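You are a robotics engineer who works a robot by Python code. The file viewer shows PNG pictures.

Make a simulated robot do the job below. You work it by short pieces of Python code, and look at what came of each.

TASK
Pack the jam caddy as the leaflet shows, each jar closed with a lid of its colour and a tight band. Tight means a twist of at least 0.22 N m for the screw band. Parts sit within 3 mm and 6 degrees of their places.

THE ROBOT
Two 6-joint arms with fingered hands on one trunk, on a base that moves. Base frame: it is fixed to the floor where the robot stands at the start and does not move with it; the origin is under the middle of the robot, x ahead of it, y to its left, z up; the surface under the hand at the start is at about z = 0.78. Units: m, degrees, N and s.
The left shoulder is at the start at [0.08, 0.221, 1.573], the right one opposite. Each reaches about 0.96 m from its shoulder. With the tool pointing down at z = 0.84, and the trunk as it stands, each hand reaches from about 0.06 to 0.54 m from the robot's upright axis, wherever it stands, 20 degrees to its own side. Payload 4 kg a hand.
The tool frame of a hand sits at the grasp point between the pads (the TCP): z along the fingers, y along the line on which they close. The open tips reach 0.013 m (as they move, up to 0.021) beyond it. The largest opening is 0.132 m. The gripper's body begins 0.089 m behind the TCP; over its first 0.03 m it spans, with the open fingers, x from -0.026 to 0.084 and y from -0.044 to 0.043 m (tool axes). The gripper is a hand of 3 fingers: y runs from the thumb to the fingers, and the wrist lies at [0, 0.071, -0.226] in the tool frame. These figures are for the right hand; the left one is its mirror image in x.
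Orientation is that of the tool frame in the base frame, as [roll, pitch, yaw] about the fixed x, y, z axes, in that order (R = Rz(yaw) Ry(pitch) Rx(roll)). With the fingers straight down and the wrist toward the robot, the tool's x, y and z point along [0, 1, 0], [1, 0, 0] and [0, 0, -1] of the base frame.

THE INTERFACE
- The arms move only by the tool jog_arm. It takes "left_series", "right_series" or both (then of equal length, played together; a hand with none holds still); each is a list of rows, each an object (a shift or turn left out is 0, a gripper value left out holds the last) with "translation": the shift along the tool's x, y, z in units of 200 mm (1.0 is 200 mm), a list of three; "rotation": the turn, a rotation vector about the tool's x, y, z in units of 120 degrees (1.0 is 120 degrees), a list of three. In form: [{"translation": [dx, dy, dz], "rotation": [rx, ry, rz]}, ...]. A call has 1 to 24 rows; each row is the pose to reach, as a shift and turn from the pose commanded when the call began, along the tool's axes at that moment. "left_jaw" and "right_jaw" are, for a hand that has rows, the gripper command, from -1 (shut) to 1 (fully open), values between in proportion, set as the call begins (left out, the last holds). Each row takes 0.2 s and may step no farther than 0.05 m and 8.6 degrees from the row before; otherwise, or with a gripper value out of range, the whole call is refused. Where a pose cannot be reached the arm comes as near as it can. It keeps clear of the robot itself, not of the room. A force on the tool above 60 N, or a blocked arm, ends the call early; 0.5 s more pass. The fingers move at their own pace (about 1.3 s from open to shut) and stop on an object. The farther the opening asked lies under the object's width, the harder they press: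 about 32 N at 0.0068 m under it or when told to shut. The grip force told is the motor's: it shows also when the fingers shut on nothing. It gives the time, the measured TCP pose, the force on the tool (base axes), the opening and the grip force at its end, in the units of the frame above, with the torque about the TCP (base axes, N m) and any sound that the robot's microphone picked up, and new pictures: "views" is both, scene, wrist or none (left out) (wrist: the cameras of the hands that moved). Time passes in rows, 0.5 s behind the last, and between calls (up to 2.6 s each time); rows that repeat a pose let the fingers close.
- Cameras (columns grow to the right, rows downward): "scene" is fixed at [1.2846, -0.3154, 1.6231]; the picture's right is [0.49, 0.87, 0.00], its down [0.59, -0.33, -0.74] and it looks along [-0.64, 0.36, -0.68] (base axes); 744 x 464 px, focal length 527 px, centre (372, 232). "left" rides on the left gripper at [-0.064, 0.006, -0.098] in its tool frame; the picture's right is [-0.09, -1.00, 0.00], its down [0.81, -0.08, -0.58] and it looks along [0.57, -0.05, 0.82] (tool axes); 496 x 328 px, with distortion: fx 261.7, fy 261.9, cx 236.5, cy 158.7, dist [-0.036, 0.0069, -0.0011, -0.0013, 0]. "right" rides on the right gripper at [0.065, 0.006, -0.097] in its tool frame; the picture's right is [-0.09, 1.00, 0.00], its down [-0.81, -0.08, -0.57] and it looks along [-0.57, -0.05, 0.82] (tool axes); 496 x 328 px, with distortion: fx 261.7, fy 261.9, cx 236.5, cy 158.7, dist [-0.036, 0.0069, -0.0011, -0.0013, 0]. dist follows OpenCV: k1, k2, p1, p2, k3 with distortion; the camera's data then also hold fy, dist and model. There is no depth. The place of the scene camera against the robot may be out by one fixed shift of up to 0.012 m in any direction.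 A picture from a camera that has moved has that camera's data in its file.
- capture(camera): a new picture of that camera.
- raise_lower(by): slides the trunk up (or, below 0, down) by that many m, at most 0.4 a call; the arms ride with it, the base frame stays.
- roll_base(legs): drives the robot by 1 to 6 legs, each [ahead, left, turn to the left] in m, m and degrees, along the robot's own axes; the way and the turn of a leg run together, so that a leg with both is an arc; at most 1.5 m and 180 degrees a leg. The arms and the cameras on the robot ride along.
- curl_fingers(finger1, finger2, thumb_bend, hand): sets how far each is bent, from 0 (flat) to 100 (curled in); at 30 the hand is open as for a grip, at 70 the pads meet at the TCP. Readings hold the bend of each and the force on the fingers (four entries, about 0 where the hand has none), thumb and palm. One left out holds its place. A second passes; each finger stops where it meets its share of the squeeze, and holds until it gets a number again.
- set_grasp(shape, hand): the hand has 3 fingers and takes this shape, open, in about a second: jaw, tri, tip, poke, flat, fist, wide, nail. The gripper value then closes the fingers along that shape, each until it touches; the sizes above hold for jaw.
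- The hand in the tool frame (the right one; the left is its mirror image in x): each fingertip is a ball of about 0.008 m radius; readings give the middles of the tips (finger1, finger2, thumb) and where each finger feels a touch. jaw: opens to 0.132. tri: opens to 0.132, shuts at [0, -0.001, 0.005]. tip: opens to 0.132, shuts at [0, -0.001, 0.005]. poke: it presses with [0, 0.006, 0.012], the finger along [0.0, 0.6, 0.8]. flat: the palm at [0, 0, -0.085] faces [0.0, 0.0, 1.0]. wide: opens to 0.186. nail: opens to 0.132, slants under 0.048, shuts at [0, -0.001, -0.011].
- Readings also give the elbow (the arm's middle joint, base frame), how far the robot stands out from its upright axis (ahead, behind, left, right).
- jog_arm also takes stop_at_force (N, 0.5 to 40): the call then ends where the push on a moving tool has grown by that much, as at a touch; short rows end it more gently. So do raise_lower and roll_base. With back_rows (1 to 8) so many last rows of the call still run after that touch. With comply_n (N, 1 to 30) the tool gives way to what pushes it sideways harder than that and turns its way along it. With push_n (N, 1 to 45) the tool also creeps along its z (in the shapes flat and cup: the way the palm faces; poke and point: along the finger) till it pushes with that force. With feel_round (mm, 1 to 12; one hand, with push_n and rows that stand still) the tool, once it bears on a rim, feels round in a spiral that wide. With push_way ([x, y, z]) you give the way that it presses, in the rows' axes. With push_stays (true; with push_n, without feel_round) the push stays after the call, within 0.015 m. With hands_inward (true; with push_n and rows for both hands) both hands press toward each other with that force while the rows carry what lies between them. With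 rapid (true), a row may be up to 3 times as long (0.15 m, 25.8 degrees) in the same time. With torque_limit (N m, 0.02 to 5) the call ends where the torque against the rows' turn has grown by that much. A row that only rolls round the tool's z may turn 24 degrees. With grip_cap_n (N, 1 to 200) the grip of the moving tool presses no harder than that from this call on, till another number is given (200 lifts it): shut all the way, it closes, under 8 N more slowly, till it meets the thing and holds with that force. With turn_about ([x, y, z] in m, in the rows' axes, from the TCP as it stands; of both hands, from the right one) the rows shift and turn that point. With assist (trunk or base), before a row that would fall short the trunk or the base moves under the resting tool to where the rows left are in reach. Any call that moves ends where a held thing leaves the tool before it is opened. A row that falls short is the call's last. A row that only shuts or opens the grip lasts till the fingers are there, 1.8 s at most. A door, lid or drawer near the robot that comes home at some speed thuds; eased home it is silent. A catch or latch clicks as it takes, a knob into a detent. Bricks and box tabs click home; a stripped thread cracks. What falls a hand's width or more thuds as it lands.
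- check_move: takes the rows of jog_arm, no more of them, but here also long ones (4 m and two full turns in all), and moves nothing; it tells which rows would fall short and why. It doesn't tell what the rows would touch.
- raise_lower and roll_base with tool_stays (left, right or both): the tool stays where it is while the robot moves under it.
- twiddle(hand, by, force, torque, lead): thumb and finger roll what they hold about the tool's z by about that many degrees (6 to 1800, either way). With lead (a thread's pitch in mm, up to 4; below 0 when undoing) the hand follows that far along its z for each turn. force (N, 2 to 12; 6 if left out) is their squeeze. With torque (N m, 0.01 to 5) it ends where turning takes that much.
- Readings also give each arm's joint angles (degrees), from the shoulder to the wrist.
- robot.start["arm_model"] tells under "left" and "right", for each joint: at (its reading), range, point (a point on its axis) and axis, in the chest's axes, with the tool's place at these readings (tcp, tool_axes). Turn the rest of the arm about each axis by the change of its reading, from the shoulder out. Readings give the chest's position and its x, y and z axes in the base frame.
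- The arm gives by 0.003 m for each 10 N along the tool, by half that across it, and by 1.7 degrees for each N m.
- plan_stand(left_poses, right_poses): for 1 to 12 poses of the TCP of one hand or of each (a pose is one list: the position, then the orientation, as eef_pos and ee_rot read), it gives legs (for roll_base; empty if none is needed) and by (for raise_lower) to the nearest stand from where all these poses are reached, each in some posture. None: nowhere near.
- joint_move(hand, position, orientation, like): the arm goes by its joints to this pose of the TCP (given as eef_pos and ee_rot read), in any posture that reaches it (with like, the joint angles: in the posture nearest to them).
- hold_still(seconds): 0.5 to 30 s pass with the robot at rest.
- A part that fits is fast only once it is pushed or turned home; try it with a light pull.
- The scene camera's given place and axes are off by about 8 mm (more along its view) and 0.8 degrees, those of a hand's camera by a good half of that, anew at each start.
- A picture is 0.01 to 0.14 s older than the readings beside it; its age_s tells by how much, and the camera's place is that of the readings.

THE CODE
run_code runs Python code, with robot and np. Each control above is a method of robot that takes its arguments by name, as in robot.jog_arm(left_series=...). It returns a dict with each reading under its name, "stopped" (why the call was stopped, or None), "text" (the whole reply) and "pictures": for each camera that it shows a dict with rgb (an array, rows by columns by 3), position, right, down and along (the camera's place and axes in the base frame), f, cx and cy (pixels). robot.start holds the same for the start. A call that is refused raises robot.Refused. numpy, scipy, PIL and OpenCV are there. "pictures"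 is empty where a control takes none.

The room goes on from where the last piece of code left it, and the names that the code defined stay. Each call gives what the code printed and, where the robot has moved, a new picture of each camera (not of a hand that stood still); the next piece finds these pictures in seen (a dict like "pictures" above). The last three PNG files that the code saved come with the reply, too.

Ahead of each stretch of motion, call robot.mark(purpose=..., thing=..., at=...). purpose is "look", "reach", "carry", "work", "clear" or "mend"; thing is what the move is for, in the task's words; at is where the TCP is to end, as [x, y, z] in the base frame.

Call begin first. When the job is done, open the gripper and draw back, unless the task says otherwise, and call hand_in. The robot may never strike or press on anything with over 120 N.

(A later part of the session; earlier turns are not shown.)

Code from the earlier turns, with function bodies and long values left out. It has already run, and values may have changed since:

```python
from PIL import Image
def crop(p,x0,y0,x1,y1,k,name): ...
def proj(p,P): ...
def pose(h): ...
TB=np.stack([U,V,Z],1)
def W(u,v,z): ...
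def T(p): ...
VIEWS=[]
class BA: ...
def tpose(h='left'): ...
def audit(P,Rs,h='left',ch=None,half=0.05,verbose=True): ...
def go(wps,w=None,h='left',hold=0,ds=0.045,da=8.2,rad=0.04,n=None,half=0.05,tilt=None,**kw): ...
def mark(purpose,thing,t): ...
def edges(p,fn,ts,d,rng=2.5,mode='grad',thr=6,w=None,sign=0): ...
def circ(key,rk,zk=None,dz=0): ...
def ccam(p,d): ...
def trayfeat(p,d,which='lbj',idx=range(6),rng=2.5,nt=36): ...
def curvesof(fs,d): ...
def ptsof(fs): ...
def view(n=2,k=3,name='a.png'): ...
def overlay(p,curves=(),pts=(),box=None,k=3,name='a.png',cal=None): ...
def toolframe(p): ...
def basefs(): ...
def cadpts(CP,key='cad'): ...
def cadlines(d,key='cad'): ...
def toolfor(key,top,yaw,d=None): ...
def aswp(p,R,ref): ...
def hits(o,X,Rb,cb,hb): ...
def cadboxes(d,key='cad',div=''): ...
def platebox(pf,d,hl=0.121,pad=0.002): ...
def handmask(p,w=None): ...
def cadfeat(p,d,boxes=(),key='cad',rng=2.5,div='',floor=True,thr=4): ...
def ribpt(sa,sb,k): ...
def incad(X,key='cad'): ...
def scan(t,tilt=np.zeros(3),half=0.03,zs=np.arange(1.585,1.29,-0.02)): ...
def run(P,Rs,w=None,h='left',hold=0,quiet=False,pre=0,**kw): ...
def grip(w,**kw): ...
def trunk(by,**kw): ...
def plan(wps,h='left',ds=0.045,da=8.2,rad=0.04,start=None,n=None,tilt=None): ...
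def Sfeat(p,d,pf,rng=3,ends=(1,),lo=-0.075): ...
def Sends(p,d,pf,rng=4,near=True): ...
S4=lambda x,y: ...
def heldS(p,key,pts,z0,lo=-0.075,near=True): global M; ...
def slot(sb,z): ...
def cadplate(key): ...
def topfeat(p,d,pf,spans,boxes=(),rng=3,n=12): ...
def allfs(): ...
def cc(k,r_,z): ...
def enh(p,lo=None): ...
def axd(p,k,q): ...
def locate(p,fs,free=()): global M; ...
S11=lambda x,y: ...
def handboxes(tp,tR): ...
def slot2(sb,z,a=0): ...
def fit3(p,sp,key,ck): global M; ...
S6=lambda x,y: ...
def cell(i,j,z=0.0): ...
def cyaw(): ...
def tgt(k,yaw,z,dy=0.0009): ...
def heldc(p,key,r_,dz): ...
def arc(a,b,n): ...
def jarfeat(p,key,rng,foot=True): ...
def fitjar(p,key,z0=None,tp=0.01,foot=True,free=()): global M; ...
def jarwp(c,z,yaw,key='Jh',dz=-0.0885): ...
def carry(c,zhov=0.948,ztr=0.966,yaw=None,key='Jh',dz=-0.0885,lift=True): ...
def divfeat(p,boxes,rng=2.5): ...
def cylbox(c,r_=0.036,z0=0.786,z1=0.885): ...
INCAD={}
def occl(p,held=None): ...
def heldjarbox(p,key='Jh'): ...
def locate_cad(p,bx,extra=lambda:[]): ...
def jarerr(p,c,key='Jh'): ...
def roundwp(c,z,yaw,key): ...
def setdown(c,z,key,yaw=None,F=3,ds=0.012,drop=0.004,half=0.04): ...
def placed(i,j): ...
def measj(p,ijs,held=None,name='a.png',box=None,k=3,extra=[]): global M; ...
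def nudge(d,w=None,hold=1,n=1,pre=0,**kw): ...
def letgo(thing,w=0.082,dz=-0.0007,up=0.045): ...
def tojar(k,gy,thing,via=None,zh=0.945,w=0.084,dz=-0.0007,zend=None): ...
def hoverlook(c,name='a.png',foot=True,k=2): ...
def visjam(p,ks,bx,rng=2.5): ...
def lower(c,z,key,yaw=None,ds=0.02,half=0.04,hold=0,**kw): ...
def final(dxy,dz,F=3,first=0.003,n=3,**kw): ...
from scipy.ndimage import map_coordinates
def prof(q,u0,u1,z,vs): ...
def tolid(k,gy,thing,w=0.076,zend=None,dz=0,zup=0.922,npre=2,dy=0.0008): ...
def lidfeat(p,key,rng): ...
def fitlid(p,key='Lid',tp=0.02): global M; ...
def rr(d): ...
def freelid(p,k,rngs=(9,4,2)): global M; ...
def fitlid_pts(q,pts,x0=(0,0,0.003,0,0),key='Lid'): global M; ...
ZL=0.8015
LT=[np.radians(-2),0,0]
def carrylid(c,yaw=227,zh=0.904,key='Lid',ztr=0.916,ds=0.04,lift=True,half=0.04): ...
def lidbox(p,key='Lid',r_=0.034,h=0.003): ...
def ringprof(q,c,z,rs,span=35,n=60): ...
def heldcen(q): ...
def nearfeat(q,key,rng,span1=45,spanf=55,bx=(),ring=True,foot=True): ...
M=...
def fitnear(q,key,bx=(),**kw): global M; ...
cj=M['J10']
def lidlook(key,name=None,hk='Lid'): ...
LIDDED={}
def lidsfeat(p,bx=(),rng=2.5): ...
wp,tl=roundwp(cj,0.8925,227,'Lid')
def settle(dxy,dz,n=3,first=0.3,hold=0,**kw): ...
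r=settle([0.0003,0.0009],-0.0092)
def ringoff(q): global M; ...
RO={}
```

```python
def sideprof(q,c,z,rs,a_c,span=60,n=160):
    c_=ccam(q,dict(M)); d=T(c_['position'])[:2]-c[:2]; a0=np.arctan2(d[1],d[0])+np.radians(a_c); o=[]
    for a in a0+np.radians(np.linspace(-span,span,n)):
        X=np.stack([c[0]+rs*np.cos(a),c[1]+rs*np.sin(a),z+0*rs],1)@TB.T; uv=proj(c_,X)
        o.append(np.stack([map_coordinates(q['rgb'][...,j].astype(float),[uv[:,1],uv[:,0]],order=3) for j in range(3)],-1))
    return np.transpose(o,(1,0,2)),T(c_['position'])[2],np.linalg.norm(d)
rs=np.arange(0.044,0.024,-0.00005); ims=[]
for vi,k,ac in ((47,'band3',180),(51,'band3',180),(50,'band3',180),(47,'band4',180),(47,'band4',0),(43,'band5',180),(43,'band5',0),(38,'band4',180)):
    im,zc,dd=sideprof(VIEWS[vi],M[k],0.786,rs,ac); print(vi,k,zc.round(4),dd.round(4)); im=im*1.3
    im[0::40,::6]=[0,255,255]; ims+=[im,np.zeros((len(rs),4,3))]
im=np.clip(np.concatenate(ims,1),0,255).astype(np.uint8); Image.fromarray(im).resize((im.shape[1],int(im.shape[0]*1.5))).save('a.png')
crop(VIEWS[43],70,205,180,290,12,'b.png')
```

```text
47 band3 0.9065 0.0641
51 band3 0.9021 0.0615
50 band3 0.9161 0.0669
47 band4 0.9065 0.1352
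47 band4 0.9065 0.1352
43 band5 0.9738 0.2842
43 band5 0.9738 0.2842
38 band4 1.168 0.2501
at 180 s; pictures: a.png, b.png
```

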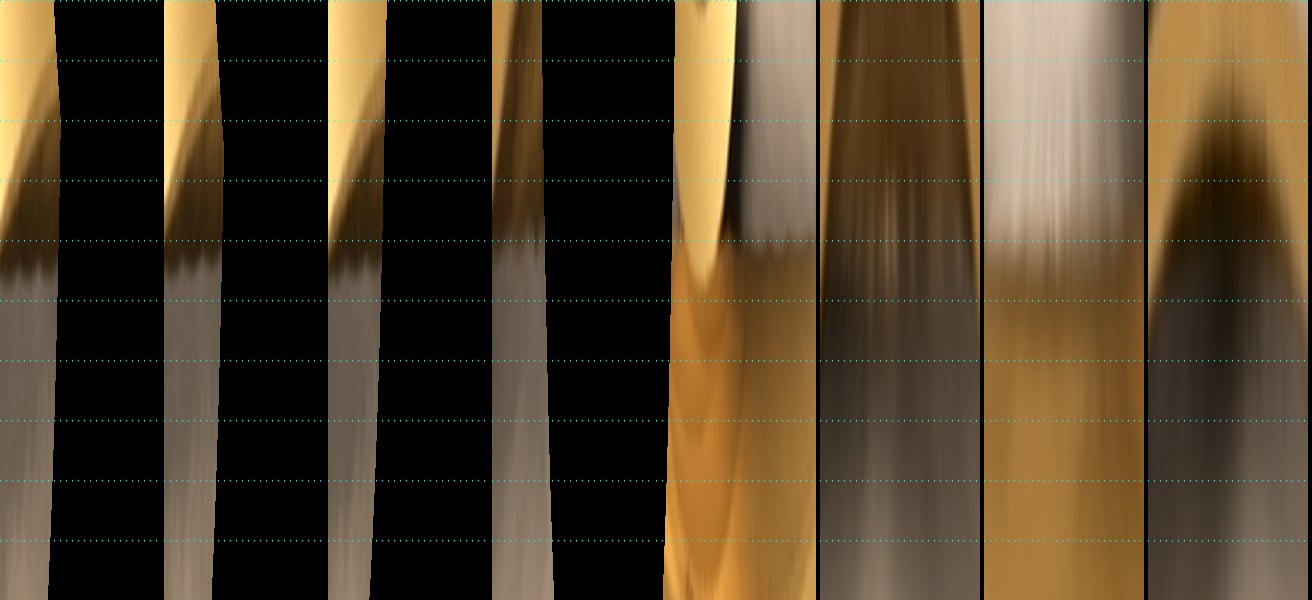

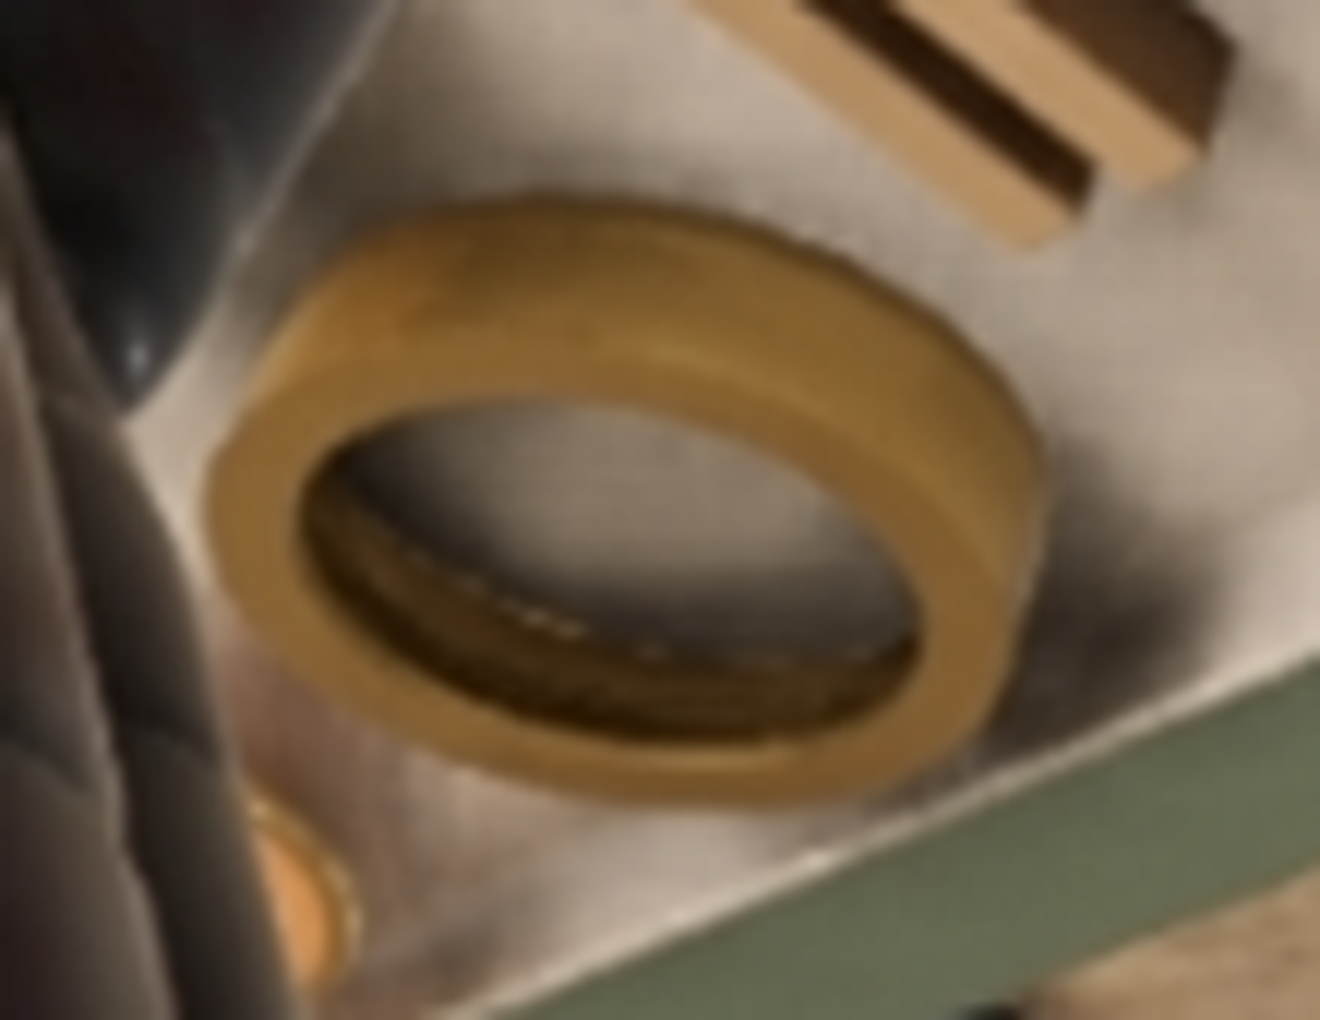

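```python
M['J10']=M['J10']+[0.0001,-0.0002]
r=nudge([-0.0006,0.0003,-0.0002],hold=0); print(r['left_finger forces'],r.get('left_touch'))
p,L,ft=lidlook('J10')
```

```text
left T [ 0.7859 -0.1468  0.883 ] z [-0.015 -0.029 -0.999] yaw -133.0 F [0.1, 0.7, 0.6] M [0.01, 0.0, 0.0] w 0.0613 g 1.3 q [35.9, 19.8, 0.0, 68.8, -34.7, -71.2, -112.2]
t 180.0 stopped: None []
   err mm [ 1.2 -1.   0.4] chest z 1.4994
[0.1, 0.5, 0.0, 0.0, 1.4, 0.1] [None, [0.0097, 0.0319, 0.0048], [0.0008, -0.0324, 0.0042]]
view 60
Lid [ 0.6 -0.6  0.6] [1.88 0.01] 48 sd [0.07 0.03 0.13] [0.21 0.21]
vk60 [-0.1 -0.   0.1 -0.4 -0.5 -0.3] n 35 tool [  0.7853  -0.1462   0.8826 226.986 ]
tmp moved [-0.2  0.1] sd [0.12 0.13] [24]
tmp moved [ 0.2 -0.1] sd [0.11 0.11] [23]
lid [ 0.7853 -0.147   0.8833] err to model [ 0.8 -0.4] err to foot [ 0.9 -0.5]
at 180 s; pictures: scene
```

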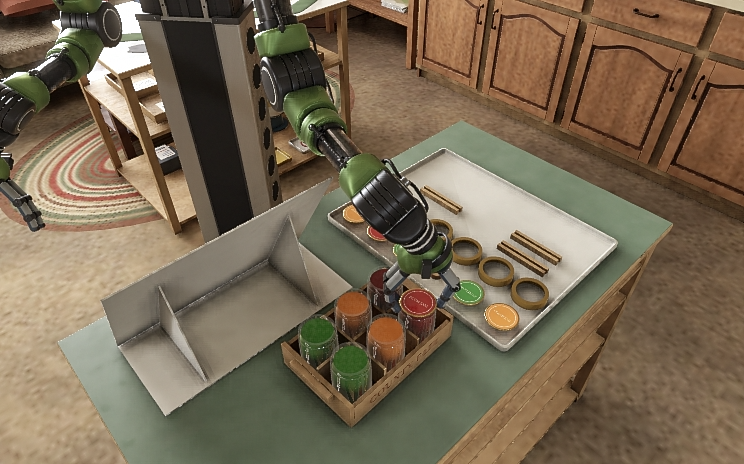

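```python
r=nudge([-0.0008,0.0004,0],hold=1); print(r['left_finger forces'],r.get('left_touch'))
p,L,ft=lidlook('J10')
```

```text
left T [ 0.7829 -0.1442  0.8815] z [-0.015 -0.029 -0.999] yaw -133.0 F [1.8, -0.1, 0.1] M [0.03, -0.06, -0.02] w 0.0612 g 1.0 q [36.0, 19.5, 0.0, 69.1, -34.7, -71.1, -112.2]
t 180.7 stopped: None []
   err mm [-1.6  1.6 -1.1] chest z 1.4994
[0.0, 0.5, 0.0, 0.0, 1.5, 0.0] [None, [0.0112, 0.0311, 0.0047], [-0.0011, -0.0319, 0.0056]]
view 61
Lid [ 1.1 -0.6  1.1] [1.79 0.33] 48 sd [0.07 0.03 0.13] [0.21 0.21]
vk61 [ 0.6 -0.6  0.4 -0.5 -0.4 -0. ] n 20 tool [  0.7837  -0.1451   0.8818 226.9169]
tmp moved [-0.6  0.2] sd [0.13 0.15] [21]
tmp moved [ 0.1 -1.3] sd [0.15 0.15] [11]
lid [ 0.7841 -0.1462  0.8829] err to model [-0.4  0.3] err to foot [0.1 0.1]
at 181 s; pictures: scene
```

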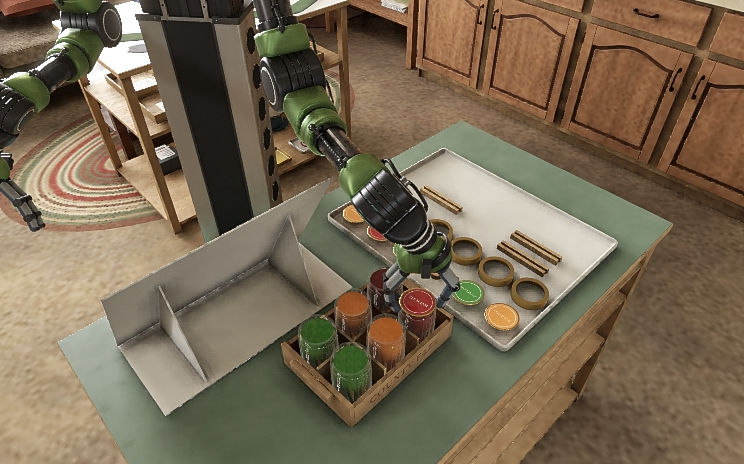

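```python
M['zlj']=np.array([0.8832]); M['Lj10']=L[:2].copy(); LIDDED['J10']='Lj10'
def tolid(k,gy,thing,w=0.074,zend=None,zup=0.922,npre=2,dy=0.0006,via=[],off=(0,0)):
    t=tpose(); g=tgt(k,gy,ZL,dy=dy); e=[g[0]+off[0],g[1]+off[1],ZL+0.0005 if zend is None else zend,gy]
    mark('reach',thing,g); d=np.array((via[-1] if via else t)[:2])-g[:2]; d/=np.linalg.norm(d)
    wps=[[t[0],t[1],zup+0.008,t[3]]]+via+[[g[0]+d[0]*0.012,g[1]+d[1]*0.012,max(zup-0.004,e[2]),gy]]+([[e[0],e[1],0.85,gy]] if e[2]<0.84 else [])+[e]
    P,Rs=plan(wps,ds=0.042,rad=0.03,tilt=LT); assert audit(P,Rs,half=0.048)
    p0,R0=pose('left'); P=np.r_[[p0]*npre,P]; Rs=np.r_[[R0]*npre,Rs]
    return run(P,Rs,w=w,hold=1),g
ONTRAY=[0,1,2,4,5]
def traylook(g,name='b.png',bands=range(6)):
    p=view(name=None); handmask(p)
    for rng in (4,2.5): fs=trayfeat(p,M,'l',ONTRAY,rng)+trayfeat(p,M,'b',bands,rng); locate(p,fs)
    print('to go mm',((np.array(g[:3])-tpose()[:3])*1000).round(1),'tips z',T(p['tp']+p['tips']@p['tR'].T+M[p['vk']][:3])[:,2])
    if name: overlay(p,curvesof(fs,M),ptsof(fs),name=name,k=2)
    return p
r,g=tolid('lid4',220,'green lid',off=(0,0.0005)); p=traylook(g)
```

```text
audit n=9 stretch 0.684 jointmargin 37 bend>=45 stand 0.045 column 0.145 jump 9 ok
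left T [ 0.7894 -0.0032  0.8016] z [-0.032 -0.025 -0.999] yaw -139.7 F [0.4, 0.5, 0.4] M [-0.02, 0.02, 0.01] w 0.0732 g 0.0 q [52.9, 21.4, 0.0, 52.5, -30.9, -46.7, -126.5]
t 184.1 stopped: None []
   err mm [-2.5 -2.  -0.4] chest z 1.4994
view 62
rms 0.46 n 82 it 2
vk62 [-0.3 -0.2  0.5 -0.2 -0.2  0.3] tool [  0.7888  -0.0031   0.8028 220.2904]
rms 0.46 n 82 it 0
vk62 [-0.3 -0.2  0.5 -0.2 -0.2  0.3] tool [  0.7888  -0.0031   0.8028 220.2903]
to go mm [ 3.1  1.4 -1.3] tips z [0.8    0.7994 0.7963]
at 184 s; pictures: scene, left, b.png
```

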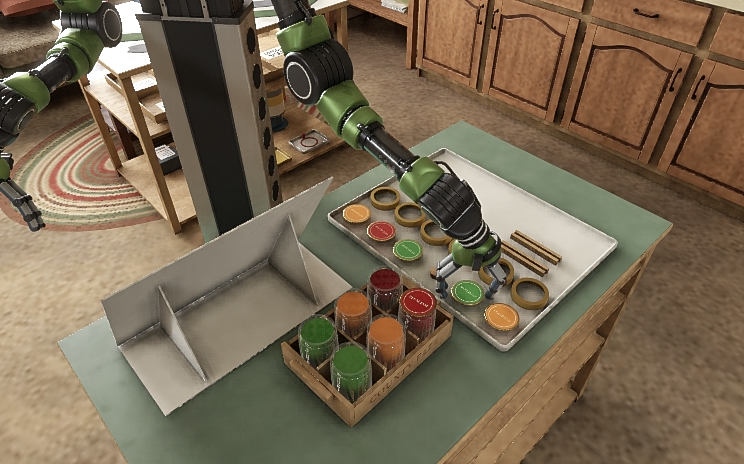

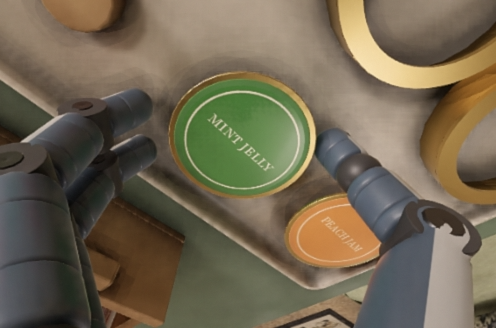

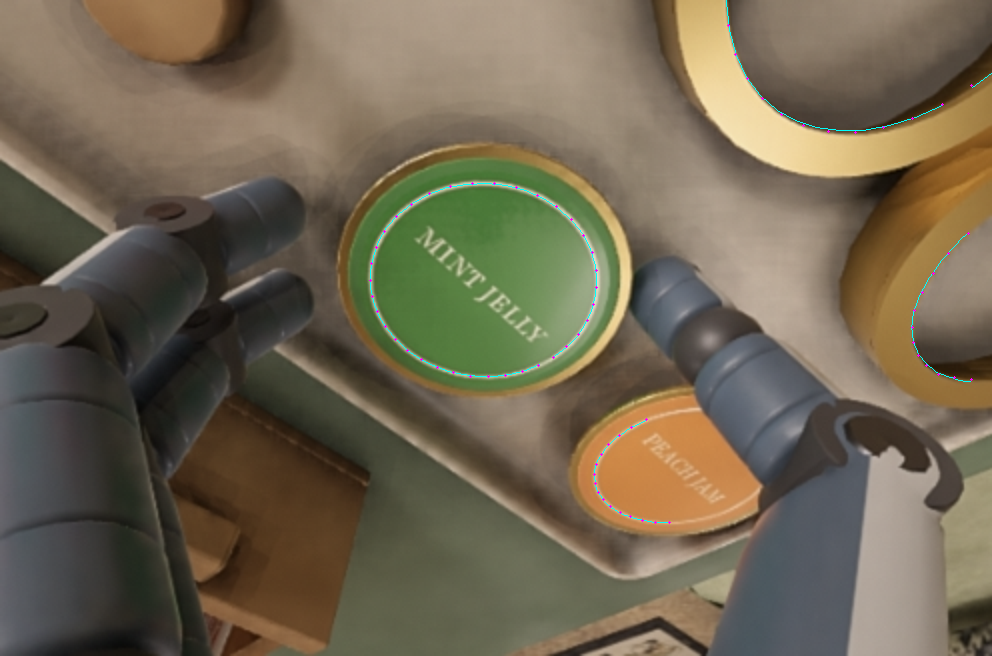

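```python
def closelid(g,k=0.85):
    d=(np.array(g[:3])-tpose()[:3])*k
    r=nudge(d,w=0.060,hold=4,grip_cap_n=1); print(r['left_finger forces'],r.get('left_touch'))
    p=view(name=None); handmask(p); M['Lid']=np.array([0.0004,-0.0008,0.0008,0.035,0.]); fl=fitlid(p,tp=0.1); return r,p
r,p=closelid(g)
```

```text
left T [ 0.7924 -0.0029  0.8012] z [-0.032 -0.025 -0.999] yaw -139.7 F [0.3, 0.9, 1.5] M [0.03, -0.01, 0.02] w 0.0619 g 0.4 q [53.0, 22.2, 0.0, 51.2, -31.3, -46.2, -126.1]
t 186.0 stopped: None []
   err mm [ 0.9 -1.  -0.5] chest z 1.4994
[0.2, 0.0, 0.0, 0.1, 0.9, 0.1] [None, None, [0.0014, -0.0413, 0.0098]]
view 63
Lid [-0.4 -0.7  0.7] [2.33 0.74] 48 sd [0.07 0.03 0.13] [0.21 0.21]
at 186 s; pictures: scene, left
```

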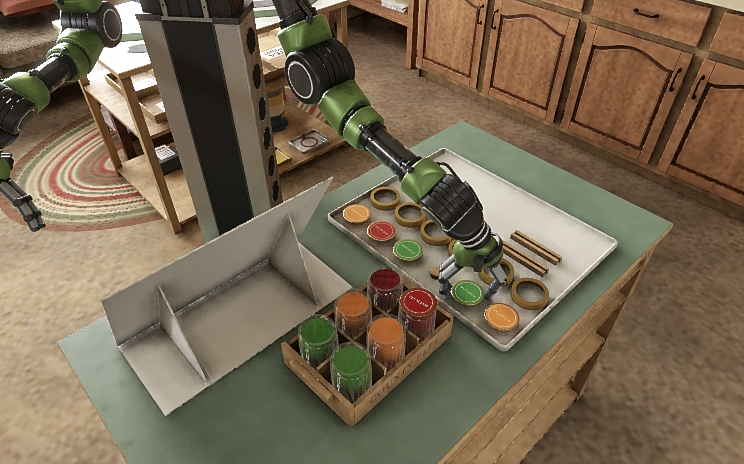

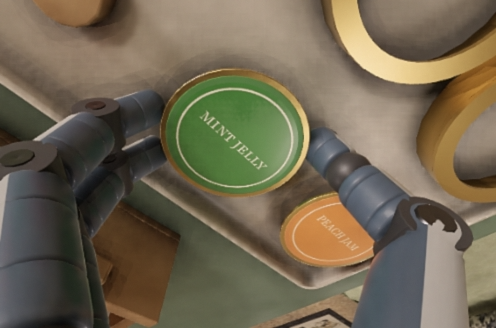

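```python
cj=M['J12']; mark('carry','green lid',[cj[0],cj[1],0.8825])
def liftcheck(dz=0.008):
    r=nudge([0,0,dz],n=2,hold=0); print(r['left_finger forces'],r.get('left_touch'))
    p=view(name=None); handmask(p); fl=fitlid(p,tp=0.1); return r,p
r,p=liftcheck()
```

```text
left T [ 0.793  -0.0018  0.8083] z [-0.032 -0.025 -0.999] yaw -139.7 F [0.1, 0.7, -0.8] M [0.0, 0.0, 0.02] w 0.0612 g 0.9 q [53.1, 21.7, 0.0, 53.3, -30.3, -47.5, -127.4]
t 186.7 stopped: None []
   err mm [ 0.6  1.2 -0.9] chest z 1.4994
[0.3, 0.2, 0.0, 0.1, 0.5, 0.0] [None, None, [-0.0007, -0.0322, 0.0003]]
view 64
Lid [-0.4 -0.7  0.8] [2.39 1.04] 48 sd [0.07 0.03 0.13] [0.2  0.21]
at 187 s; pictures: scene, left
```

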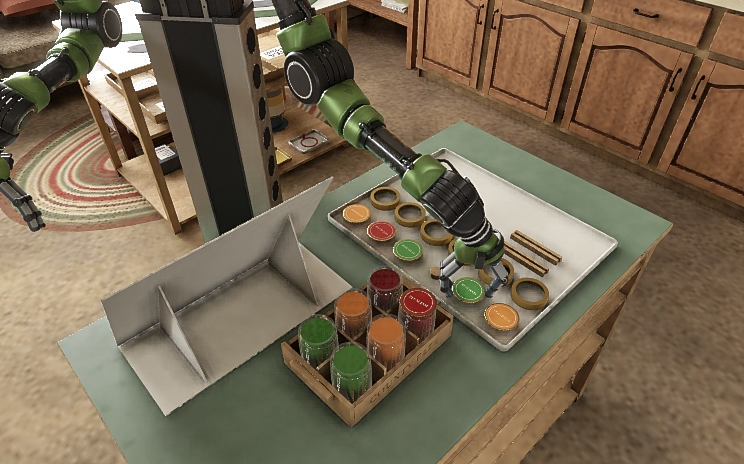

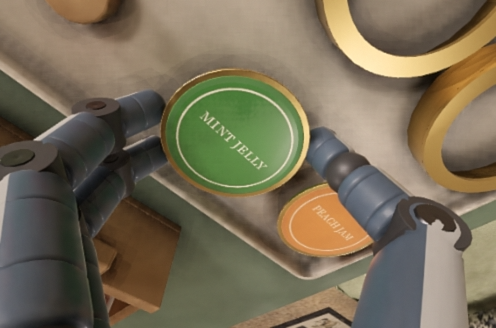

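```python
ONTRAY.remove(4)
r=carrylid(cj,zh=0.901,ztr=0.917); print(r['left_finger forces'])
p,L,ft=lidlook('J12','a.png')
```

```text
audit n=13 stretch 0.684 jointmargin 37 bend>=48 stand 0.056 column 0.146 jump 8 ok
left T [ 0.7889 -0.3107  0.9009] z [-0.013 -0.042 -0.999] yaw -132.9 F [-0.4, 0.2, 0.2] M [0.02, 0.02, 0.01] w 0.0608 g 1.0 q [20.1, 32.4, 0.0, 52.2, -37.4, -76.9, -96.2]
t 189.8 stopped: None []
   err mm [-1.6  0.6  0.7] chest z 1.4975
[0.3, 0.2, 0.1, 0.0, 0.3, 0.1]
view 65
Lid [-0.4 -0.6  0.9] [2.49 1.19] 48 sd [0.07 0.03 0.13] [0.2 0.2]
vk65 [ 0.3 -0.5  0.2 -0.1 -0.  -0.3] n 17 tool [  0.7904  -0.311    0.9015 226.9672]
tmp moved [-0.4  0.3] sd [0.13 0.14] [24]
tmp moved [0.2 0. ] sd [0.11 0.13] [19]
lid [ 0.7897 -0.3112  0.9024] err to model [0.  0.3] err to foot [ 0.4 -0.1]
at 190 s; pictures: scene, left, a.png
```

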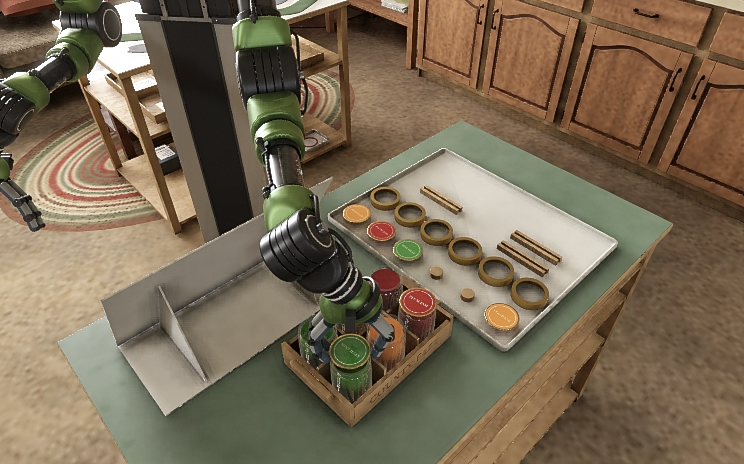

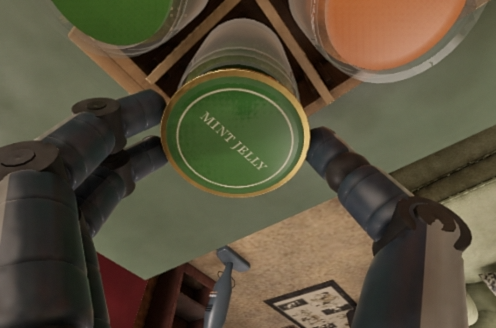

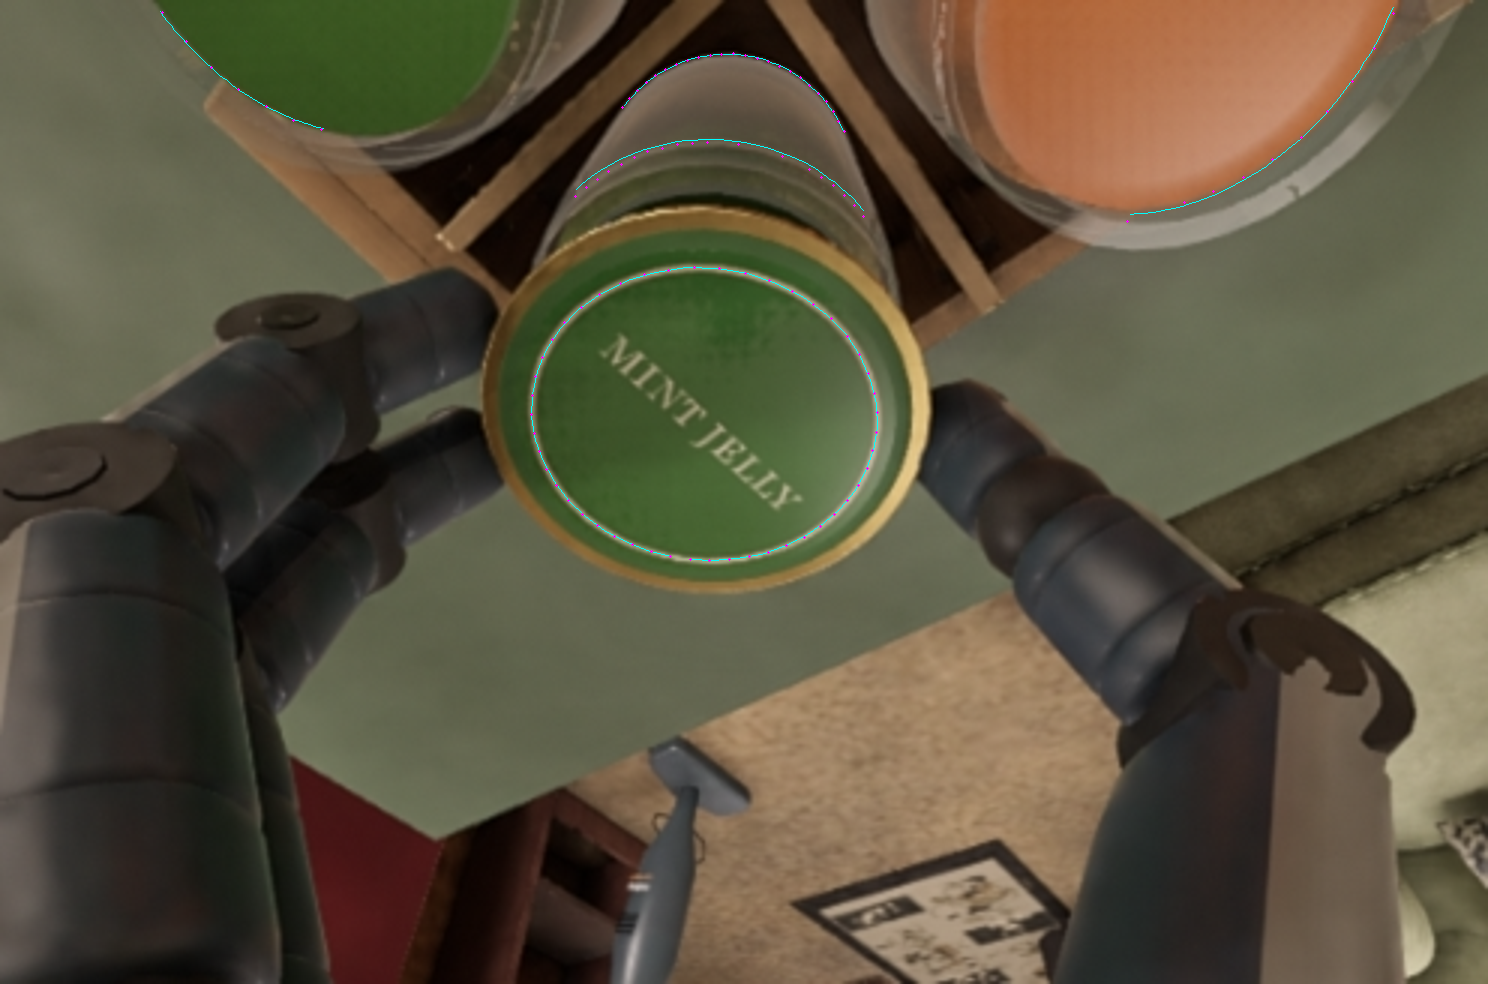

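```python
r=trunk(0.8828-L[2]); print(r['left_finger forces'],r.get('left_touch'))
p,L,ft=lidlook('J12','a.png')
```

```text
left T [ 0.7905 -0.3113  0.8824] z [-0.013 -0.042 -0.999] yaw -132.8 F [0.7, -0.6, 2.7] M [0.03, -0.02, -0.03] w 0.0612 g 1.5 q [20.1, 32.6, 0.0, 51.3, -37.5, -76.4, -95.8]
t 190.9 stopped: None []
   chest z 1.4802
[0.7, 0.3, 0.0, 0.1, 1.2, 0.1] [[-0.0091, 0.0322, 0.0054], [0.0093, 0.0318, 0.0052], [-0.0015, -0.0315, 0.0039]]
view 66
Lid [-0.3 -0.7  1.4] [2.3  1.23] 48 sd [0.07 0.03 0.13] [0.2 0.2]
vk66 [ 0.2  0.2 -0.5  0.1 -0.3 -0.9] n 15 tool [  0.7912  -0.3112   0.8814 227.047 ]
tmp moved [-0.   0.2] sd [0.12 0.13] [24]
tmp moved [0.5 0.1] sd [0.1  0.11] [24]
lid [ 0.7905 -0.3115  0.8829] err to model [ 0.9 -0. ] err to foot [ 0.9 -0.3]
at 191 s; pictures: scene, right, left, a.png
```

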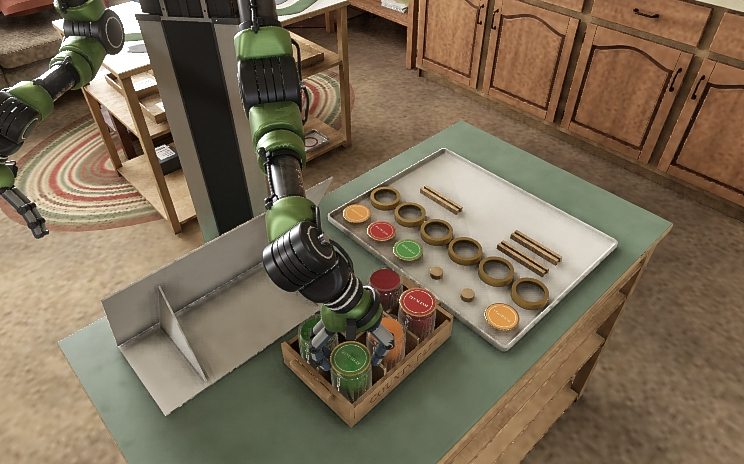

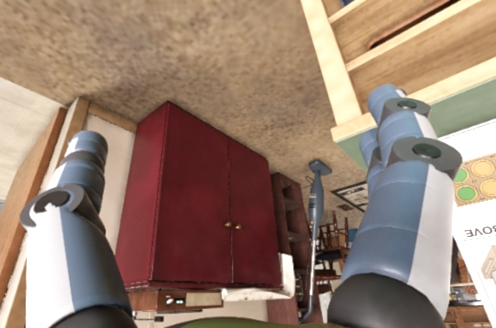

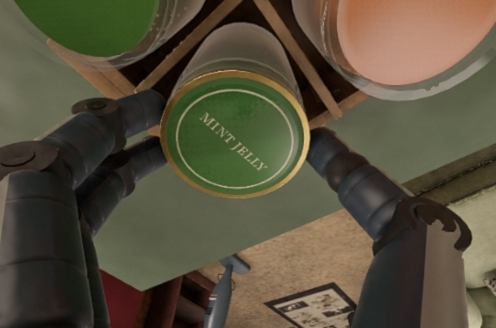

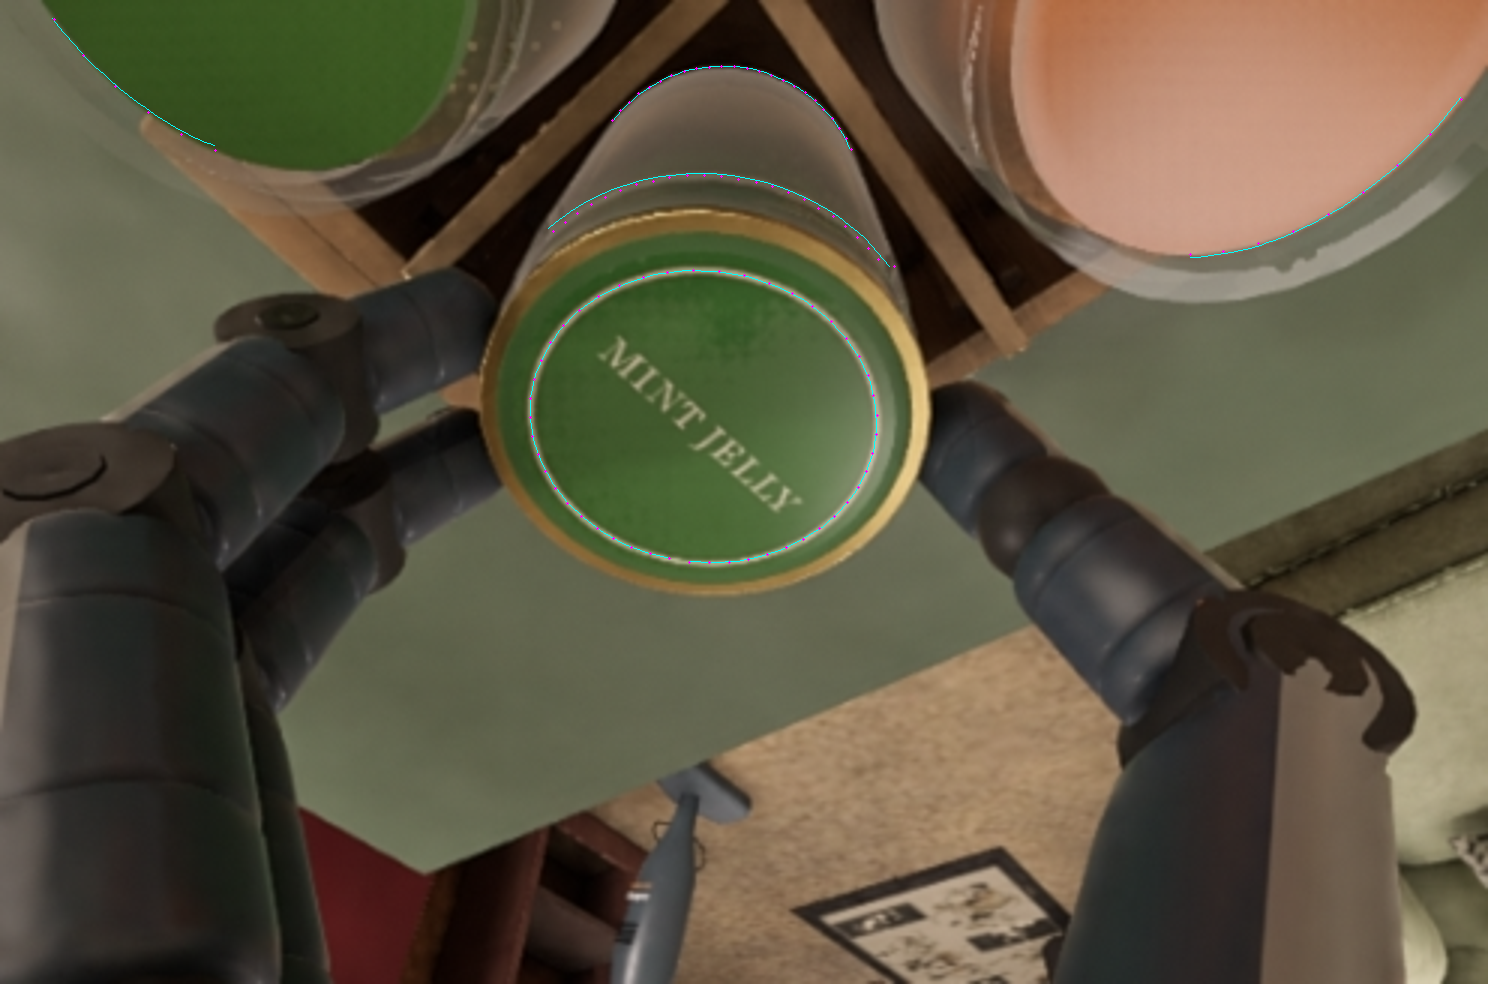

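```python
M['J12']=M['J12']+[0.0003,0]; M['Lj12']=L[:2].copy(); LIDDED['J12']='Lj12'; ZL=0.802
r,g=tolid('lid5',220,'orange lid',zend=ZL+0.045,w=0.076); p=traylook(g)
```

```text
audit n=12 stretch 0.709 jointmargin 31 bend>=45 stand 0.051 column 0.158 jump 11 ok
left T [ 0.8765 -0.0024  0.8474] z [-0.022 -0.02  -1.   ] yaw -140.0 F [-0.3, 0.0, 0.1] M [0.02, 0.01, -0.02] w 0.0754 g 0.1 q [52.5, 36.7, 0.0, 38.5, -30.8, -47.4, -126.8]
t 195.7 stopped: None []
   err mm [ 0.5 -0.7  0.4] chest z 1.4809
view 67
rms 0.40 n 54 it 1
vk67 [ 0.1  0.2  0.6 -0.1 -0.   0.8] tool [  0.8764  -0.0022   0.8491 220.0002]
rms 0.40 n 54 it 0
vk67 [ 0.1  0.2  0.6 -0.1 -0.   0.8] tool [  0.8764  -0.0022   0.8491 220.0003]
to go mm [ -0.4   0.4 -47.1] tips z [0.8451 0.8461 0.8438]
at 196 s; pictures: scene, left, b.png
```

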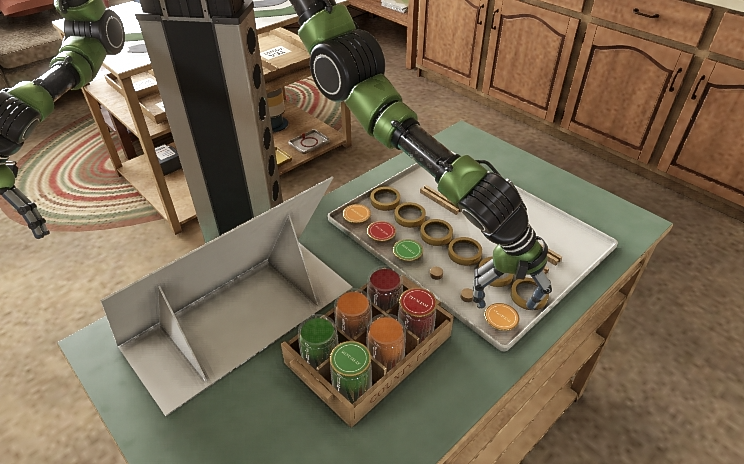

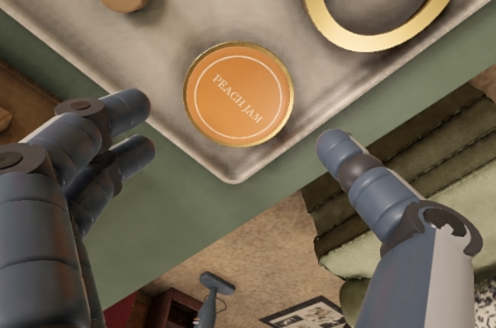

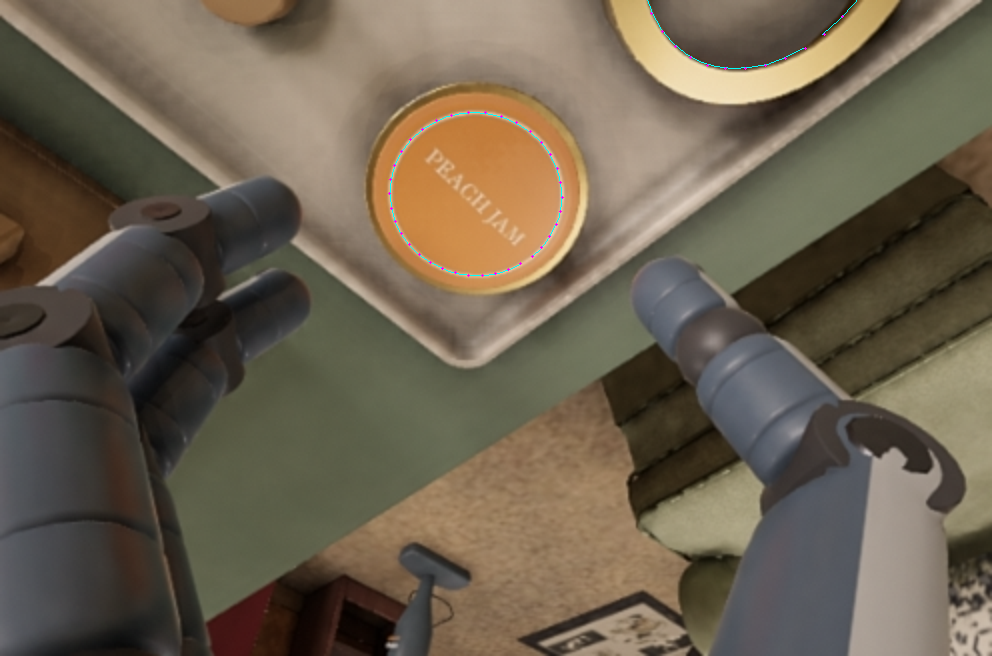

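```python
c_=ccam(p,dict(M))
def hitz(c_,uv,z):
    from scipy.optimize import least_squares
    f=lambda x:proj(c_,W(x[0],x[1],z)[None])[0]-uv; return least_squares(f,T(c_['position'])[:2]).x
print([hitz(c_,np.array(a)/2,0.798).round(4) for a in ((620,262),(700,205),(560,305))], 'thumb',T(p['tp']+p['tips']@p['tR'].T)[2])
if min(hitz(c_,np.array(a)/2,0.798)[0] for a in ((620,262),(700,205)))>0.924:
    r=trunk(ZL-tpose()[2]+0.0003); p=traylook(g,name=None); r,p=closelid(g)
```

```text
[array([0.9244, 0.0159]), array([0.9248, 0.0451]), array([ 0.9241, -0.009 ])] thumb [0.912  0.0278 0.8431]
left T [ 0.8756 -0.0017  0.8026] z [-0.022 -0.02  -1.   ] yaw -140.0 F [-1.9, 0.0, 1.1] M [0.03, 0.0, 0.02] w 0.0748 g 0.1 q [52.5, 36.3, 0.0, 39.4, -30.6, -47.9, -127.1]
t 197.1 stopped: None []
   chest z 1.4323
view 68
rms 0.56 n 54 it 3
vk68 [-0.2 -0.7  0.9  0.   0.   0.7] tool [  0.8756  -0.0025   0.8031 220.0076]
rms 0.56 n 54 it 0
vk68 [-0.2 -0.6  0.9  0.   0.   0.7] tool [  0.8756  -0.0025   0.8031 220.0077]
to go mm [ 0.4  0.8 -1.1] tips z [0.799  0.8    0.7978]
left T [ 0.8761 -0.0026  0.8017] z [-0.022 -0.02  -1.   ] yaw -140.0 F [0.9, -0.1, -0.2] M [0.01, -0.02, 0.0] w 0.062 g 0.5 q [52.5, 36.6, 0.0, 38.8, -30.7, -47.5, -127.0]
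t 198.2 stopped: None []
   err mm [ 0.2 -0.8 -0.5] chest z 1.4323
[0.1, 0.0, 0.0, 0.1, 0.5, 0.0] [None, None, [-0.001, -0.0417, 0.0117]]
view 69
Lid [-0.4 -0.8  0.7] [1.63 0.11] 48 sd [0.07 0.03 0.13] [0.21 0.21]
at 198 s; pictures: scene, right, left
```

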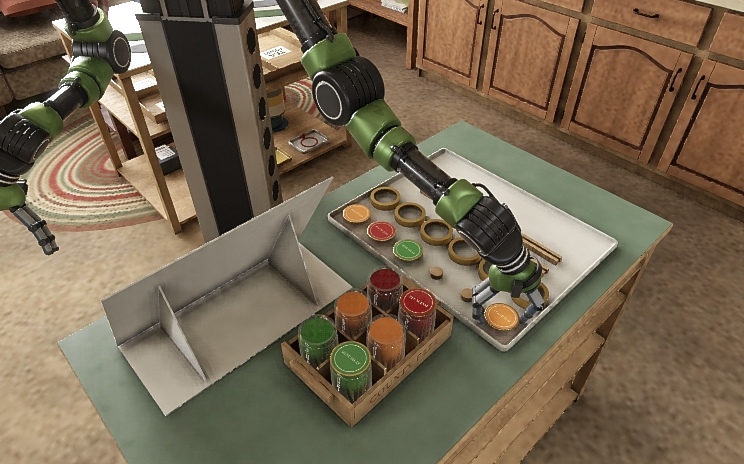

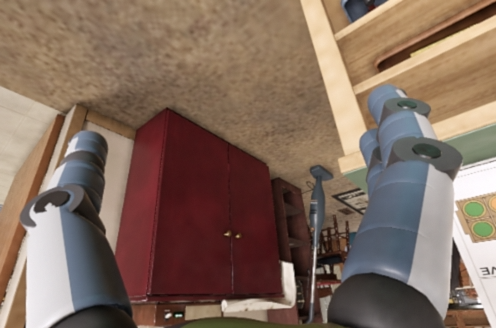

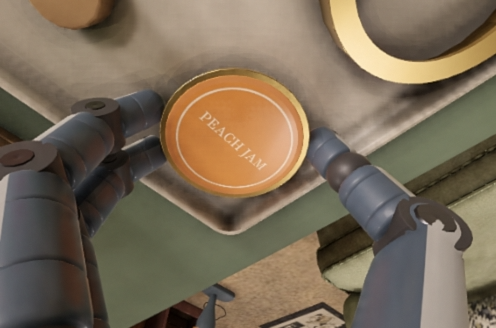

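```python
cj=M['J11']; mark('carry','orange lid',[cj[0],cj[1],0.882])
r,p=liftcheck()
def held(r): 
    f=r['left_finger forces']; return f[4]>0.15 and f[0]+f[1]>0.25 and abs(M['Lid'][2]-0.0008)<0.0015 and abs(M['Lid'][3]-0.035)<0.03
if held(r):
    ONTRAY.remove(5)
    r=trunk(0.112); print(r['left_finger forces'])
    r=carrylid(cj,zh=0.901,ztr=0.918,lift=False); print(r['left_finger forces'])
    p,L,ft=lidlook('J11','a.png')
```

```text
left T [ 0.8767 -0.0017  0.8096] z [-0.025 -0.019 -1.   ] yaw -140.0 F [0.1, -0.2, -0.2] M [0.0, 0.04, 0.02] w 0.061 g 1.2 q [52.6, 35.8, 0.0, 41.5, -29.8, -49.3, -128.4]
t 199.2 stopped: None []
   err mm [ 0.5  0.9 -0.1] chest z 1.4323
[0.3, 0.1, 0.0, 0.0, 0.4, 0.1] [None, None, [-0.0007, -0.0322, -0.0005]]
view 70
Lid [-0.4 -0.9  0.9] [1.95 1.8 ] 48 sd [0.07 0.03 0.13] [0.2 0.2]
left T [ 0.8771 -0.0027  0.9217] z [-0.024 -0.02  -1.   ] yaw -140.1 F [-0.6, 0.3, 0.0] M [0.0, 0.0, 0.0] w 0.0605 g 0.8 q [52.6, 35.8, 0.0, 41.4, -29.8, -49.3, -128.4]
t 201.0 stopped: None []
   chest z 1.5449
[0.4, 0.1, 0.0, 0.1, 0.6, 0.0]
audit n=9 stretch 0.701 jointmargin 37 bend>=49 stand 0.082 column 0.156 jump 5 ok
left T [ 0.7876 -0.2258  0.9011] z [-0.005 -0.046 -0.999] yaw -133.1 F [0.0, -0.2, -0.1] M [0.04, 0.04, 0.01] w 0.0605 g 1.3 q [27.9, 25.5, 0.0, 55.5, -37.4, -68.9, -100.0]
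t 203.3 stopped: None []
   err mm [-0.   1.9  1. ] chest z 1.544
[0.2, 0.2, 0.0, 0.1, 0.5, 0.0]
view 71
Lid [-0.4 -0.9  1. ] [1.96 1.58] 48 sd [0.07 0.03 0.13] [0.2 0.2]
vk71 [ 0.3 -0.1 -0.1  0.1  0.2  0.5] n 40 tool [  0.788   -0.2266   0.9009 226.9853]
tmp moved [-0.1  0.3] sd [0.13 0.14] [24]
tmp moved [0.5 0.2] sd [0.12 0.13] [23]
lid [ 0.7871 -0.2269  0.902 ] err to model [0.4 1.2] err to foot [0.5 0.9]
at 203 s; pictures: scene, right, left, a.png
```

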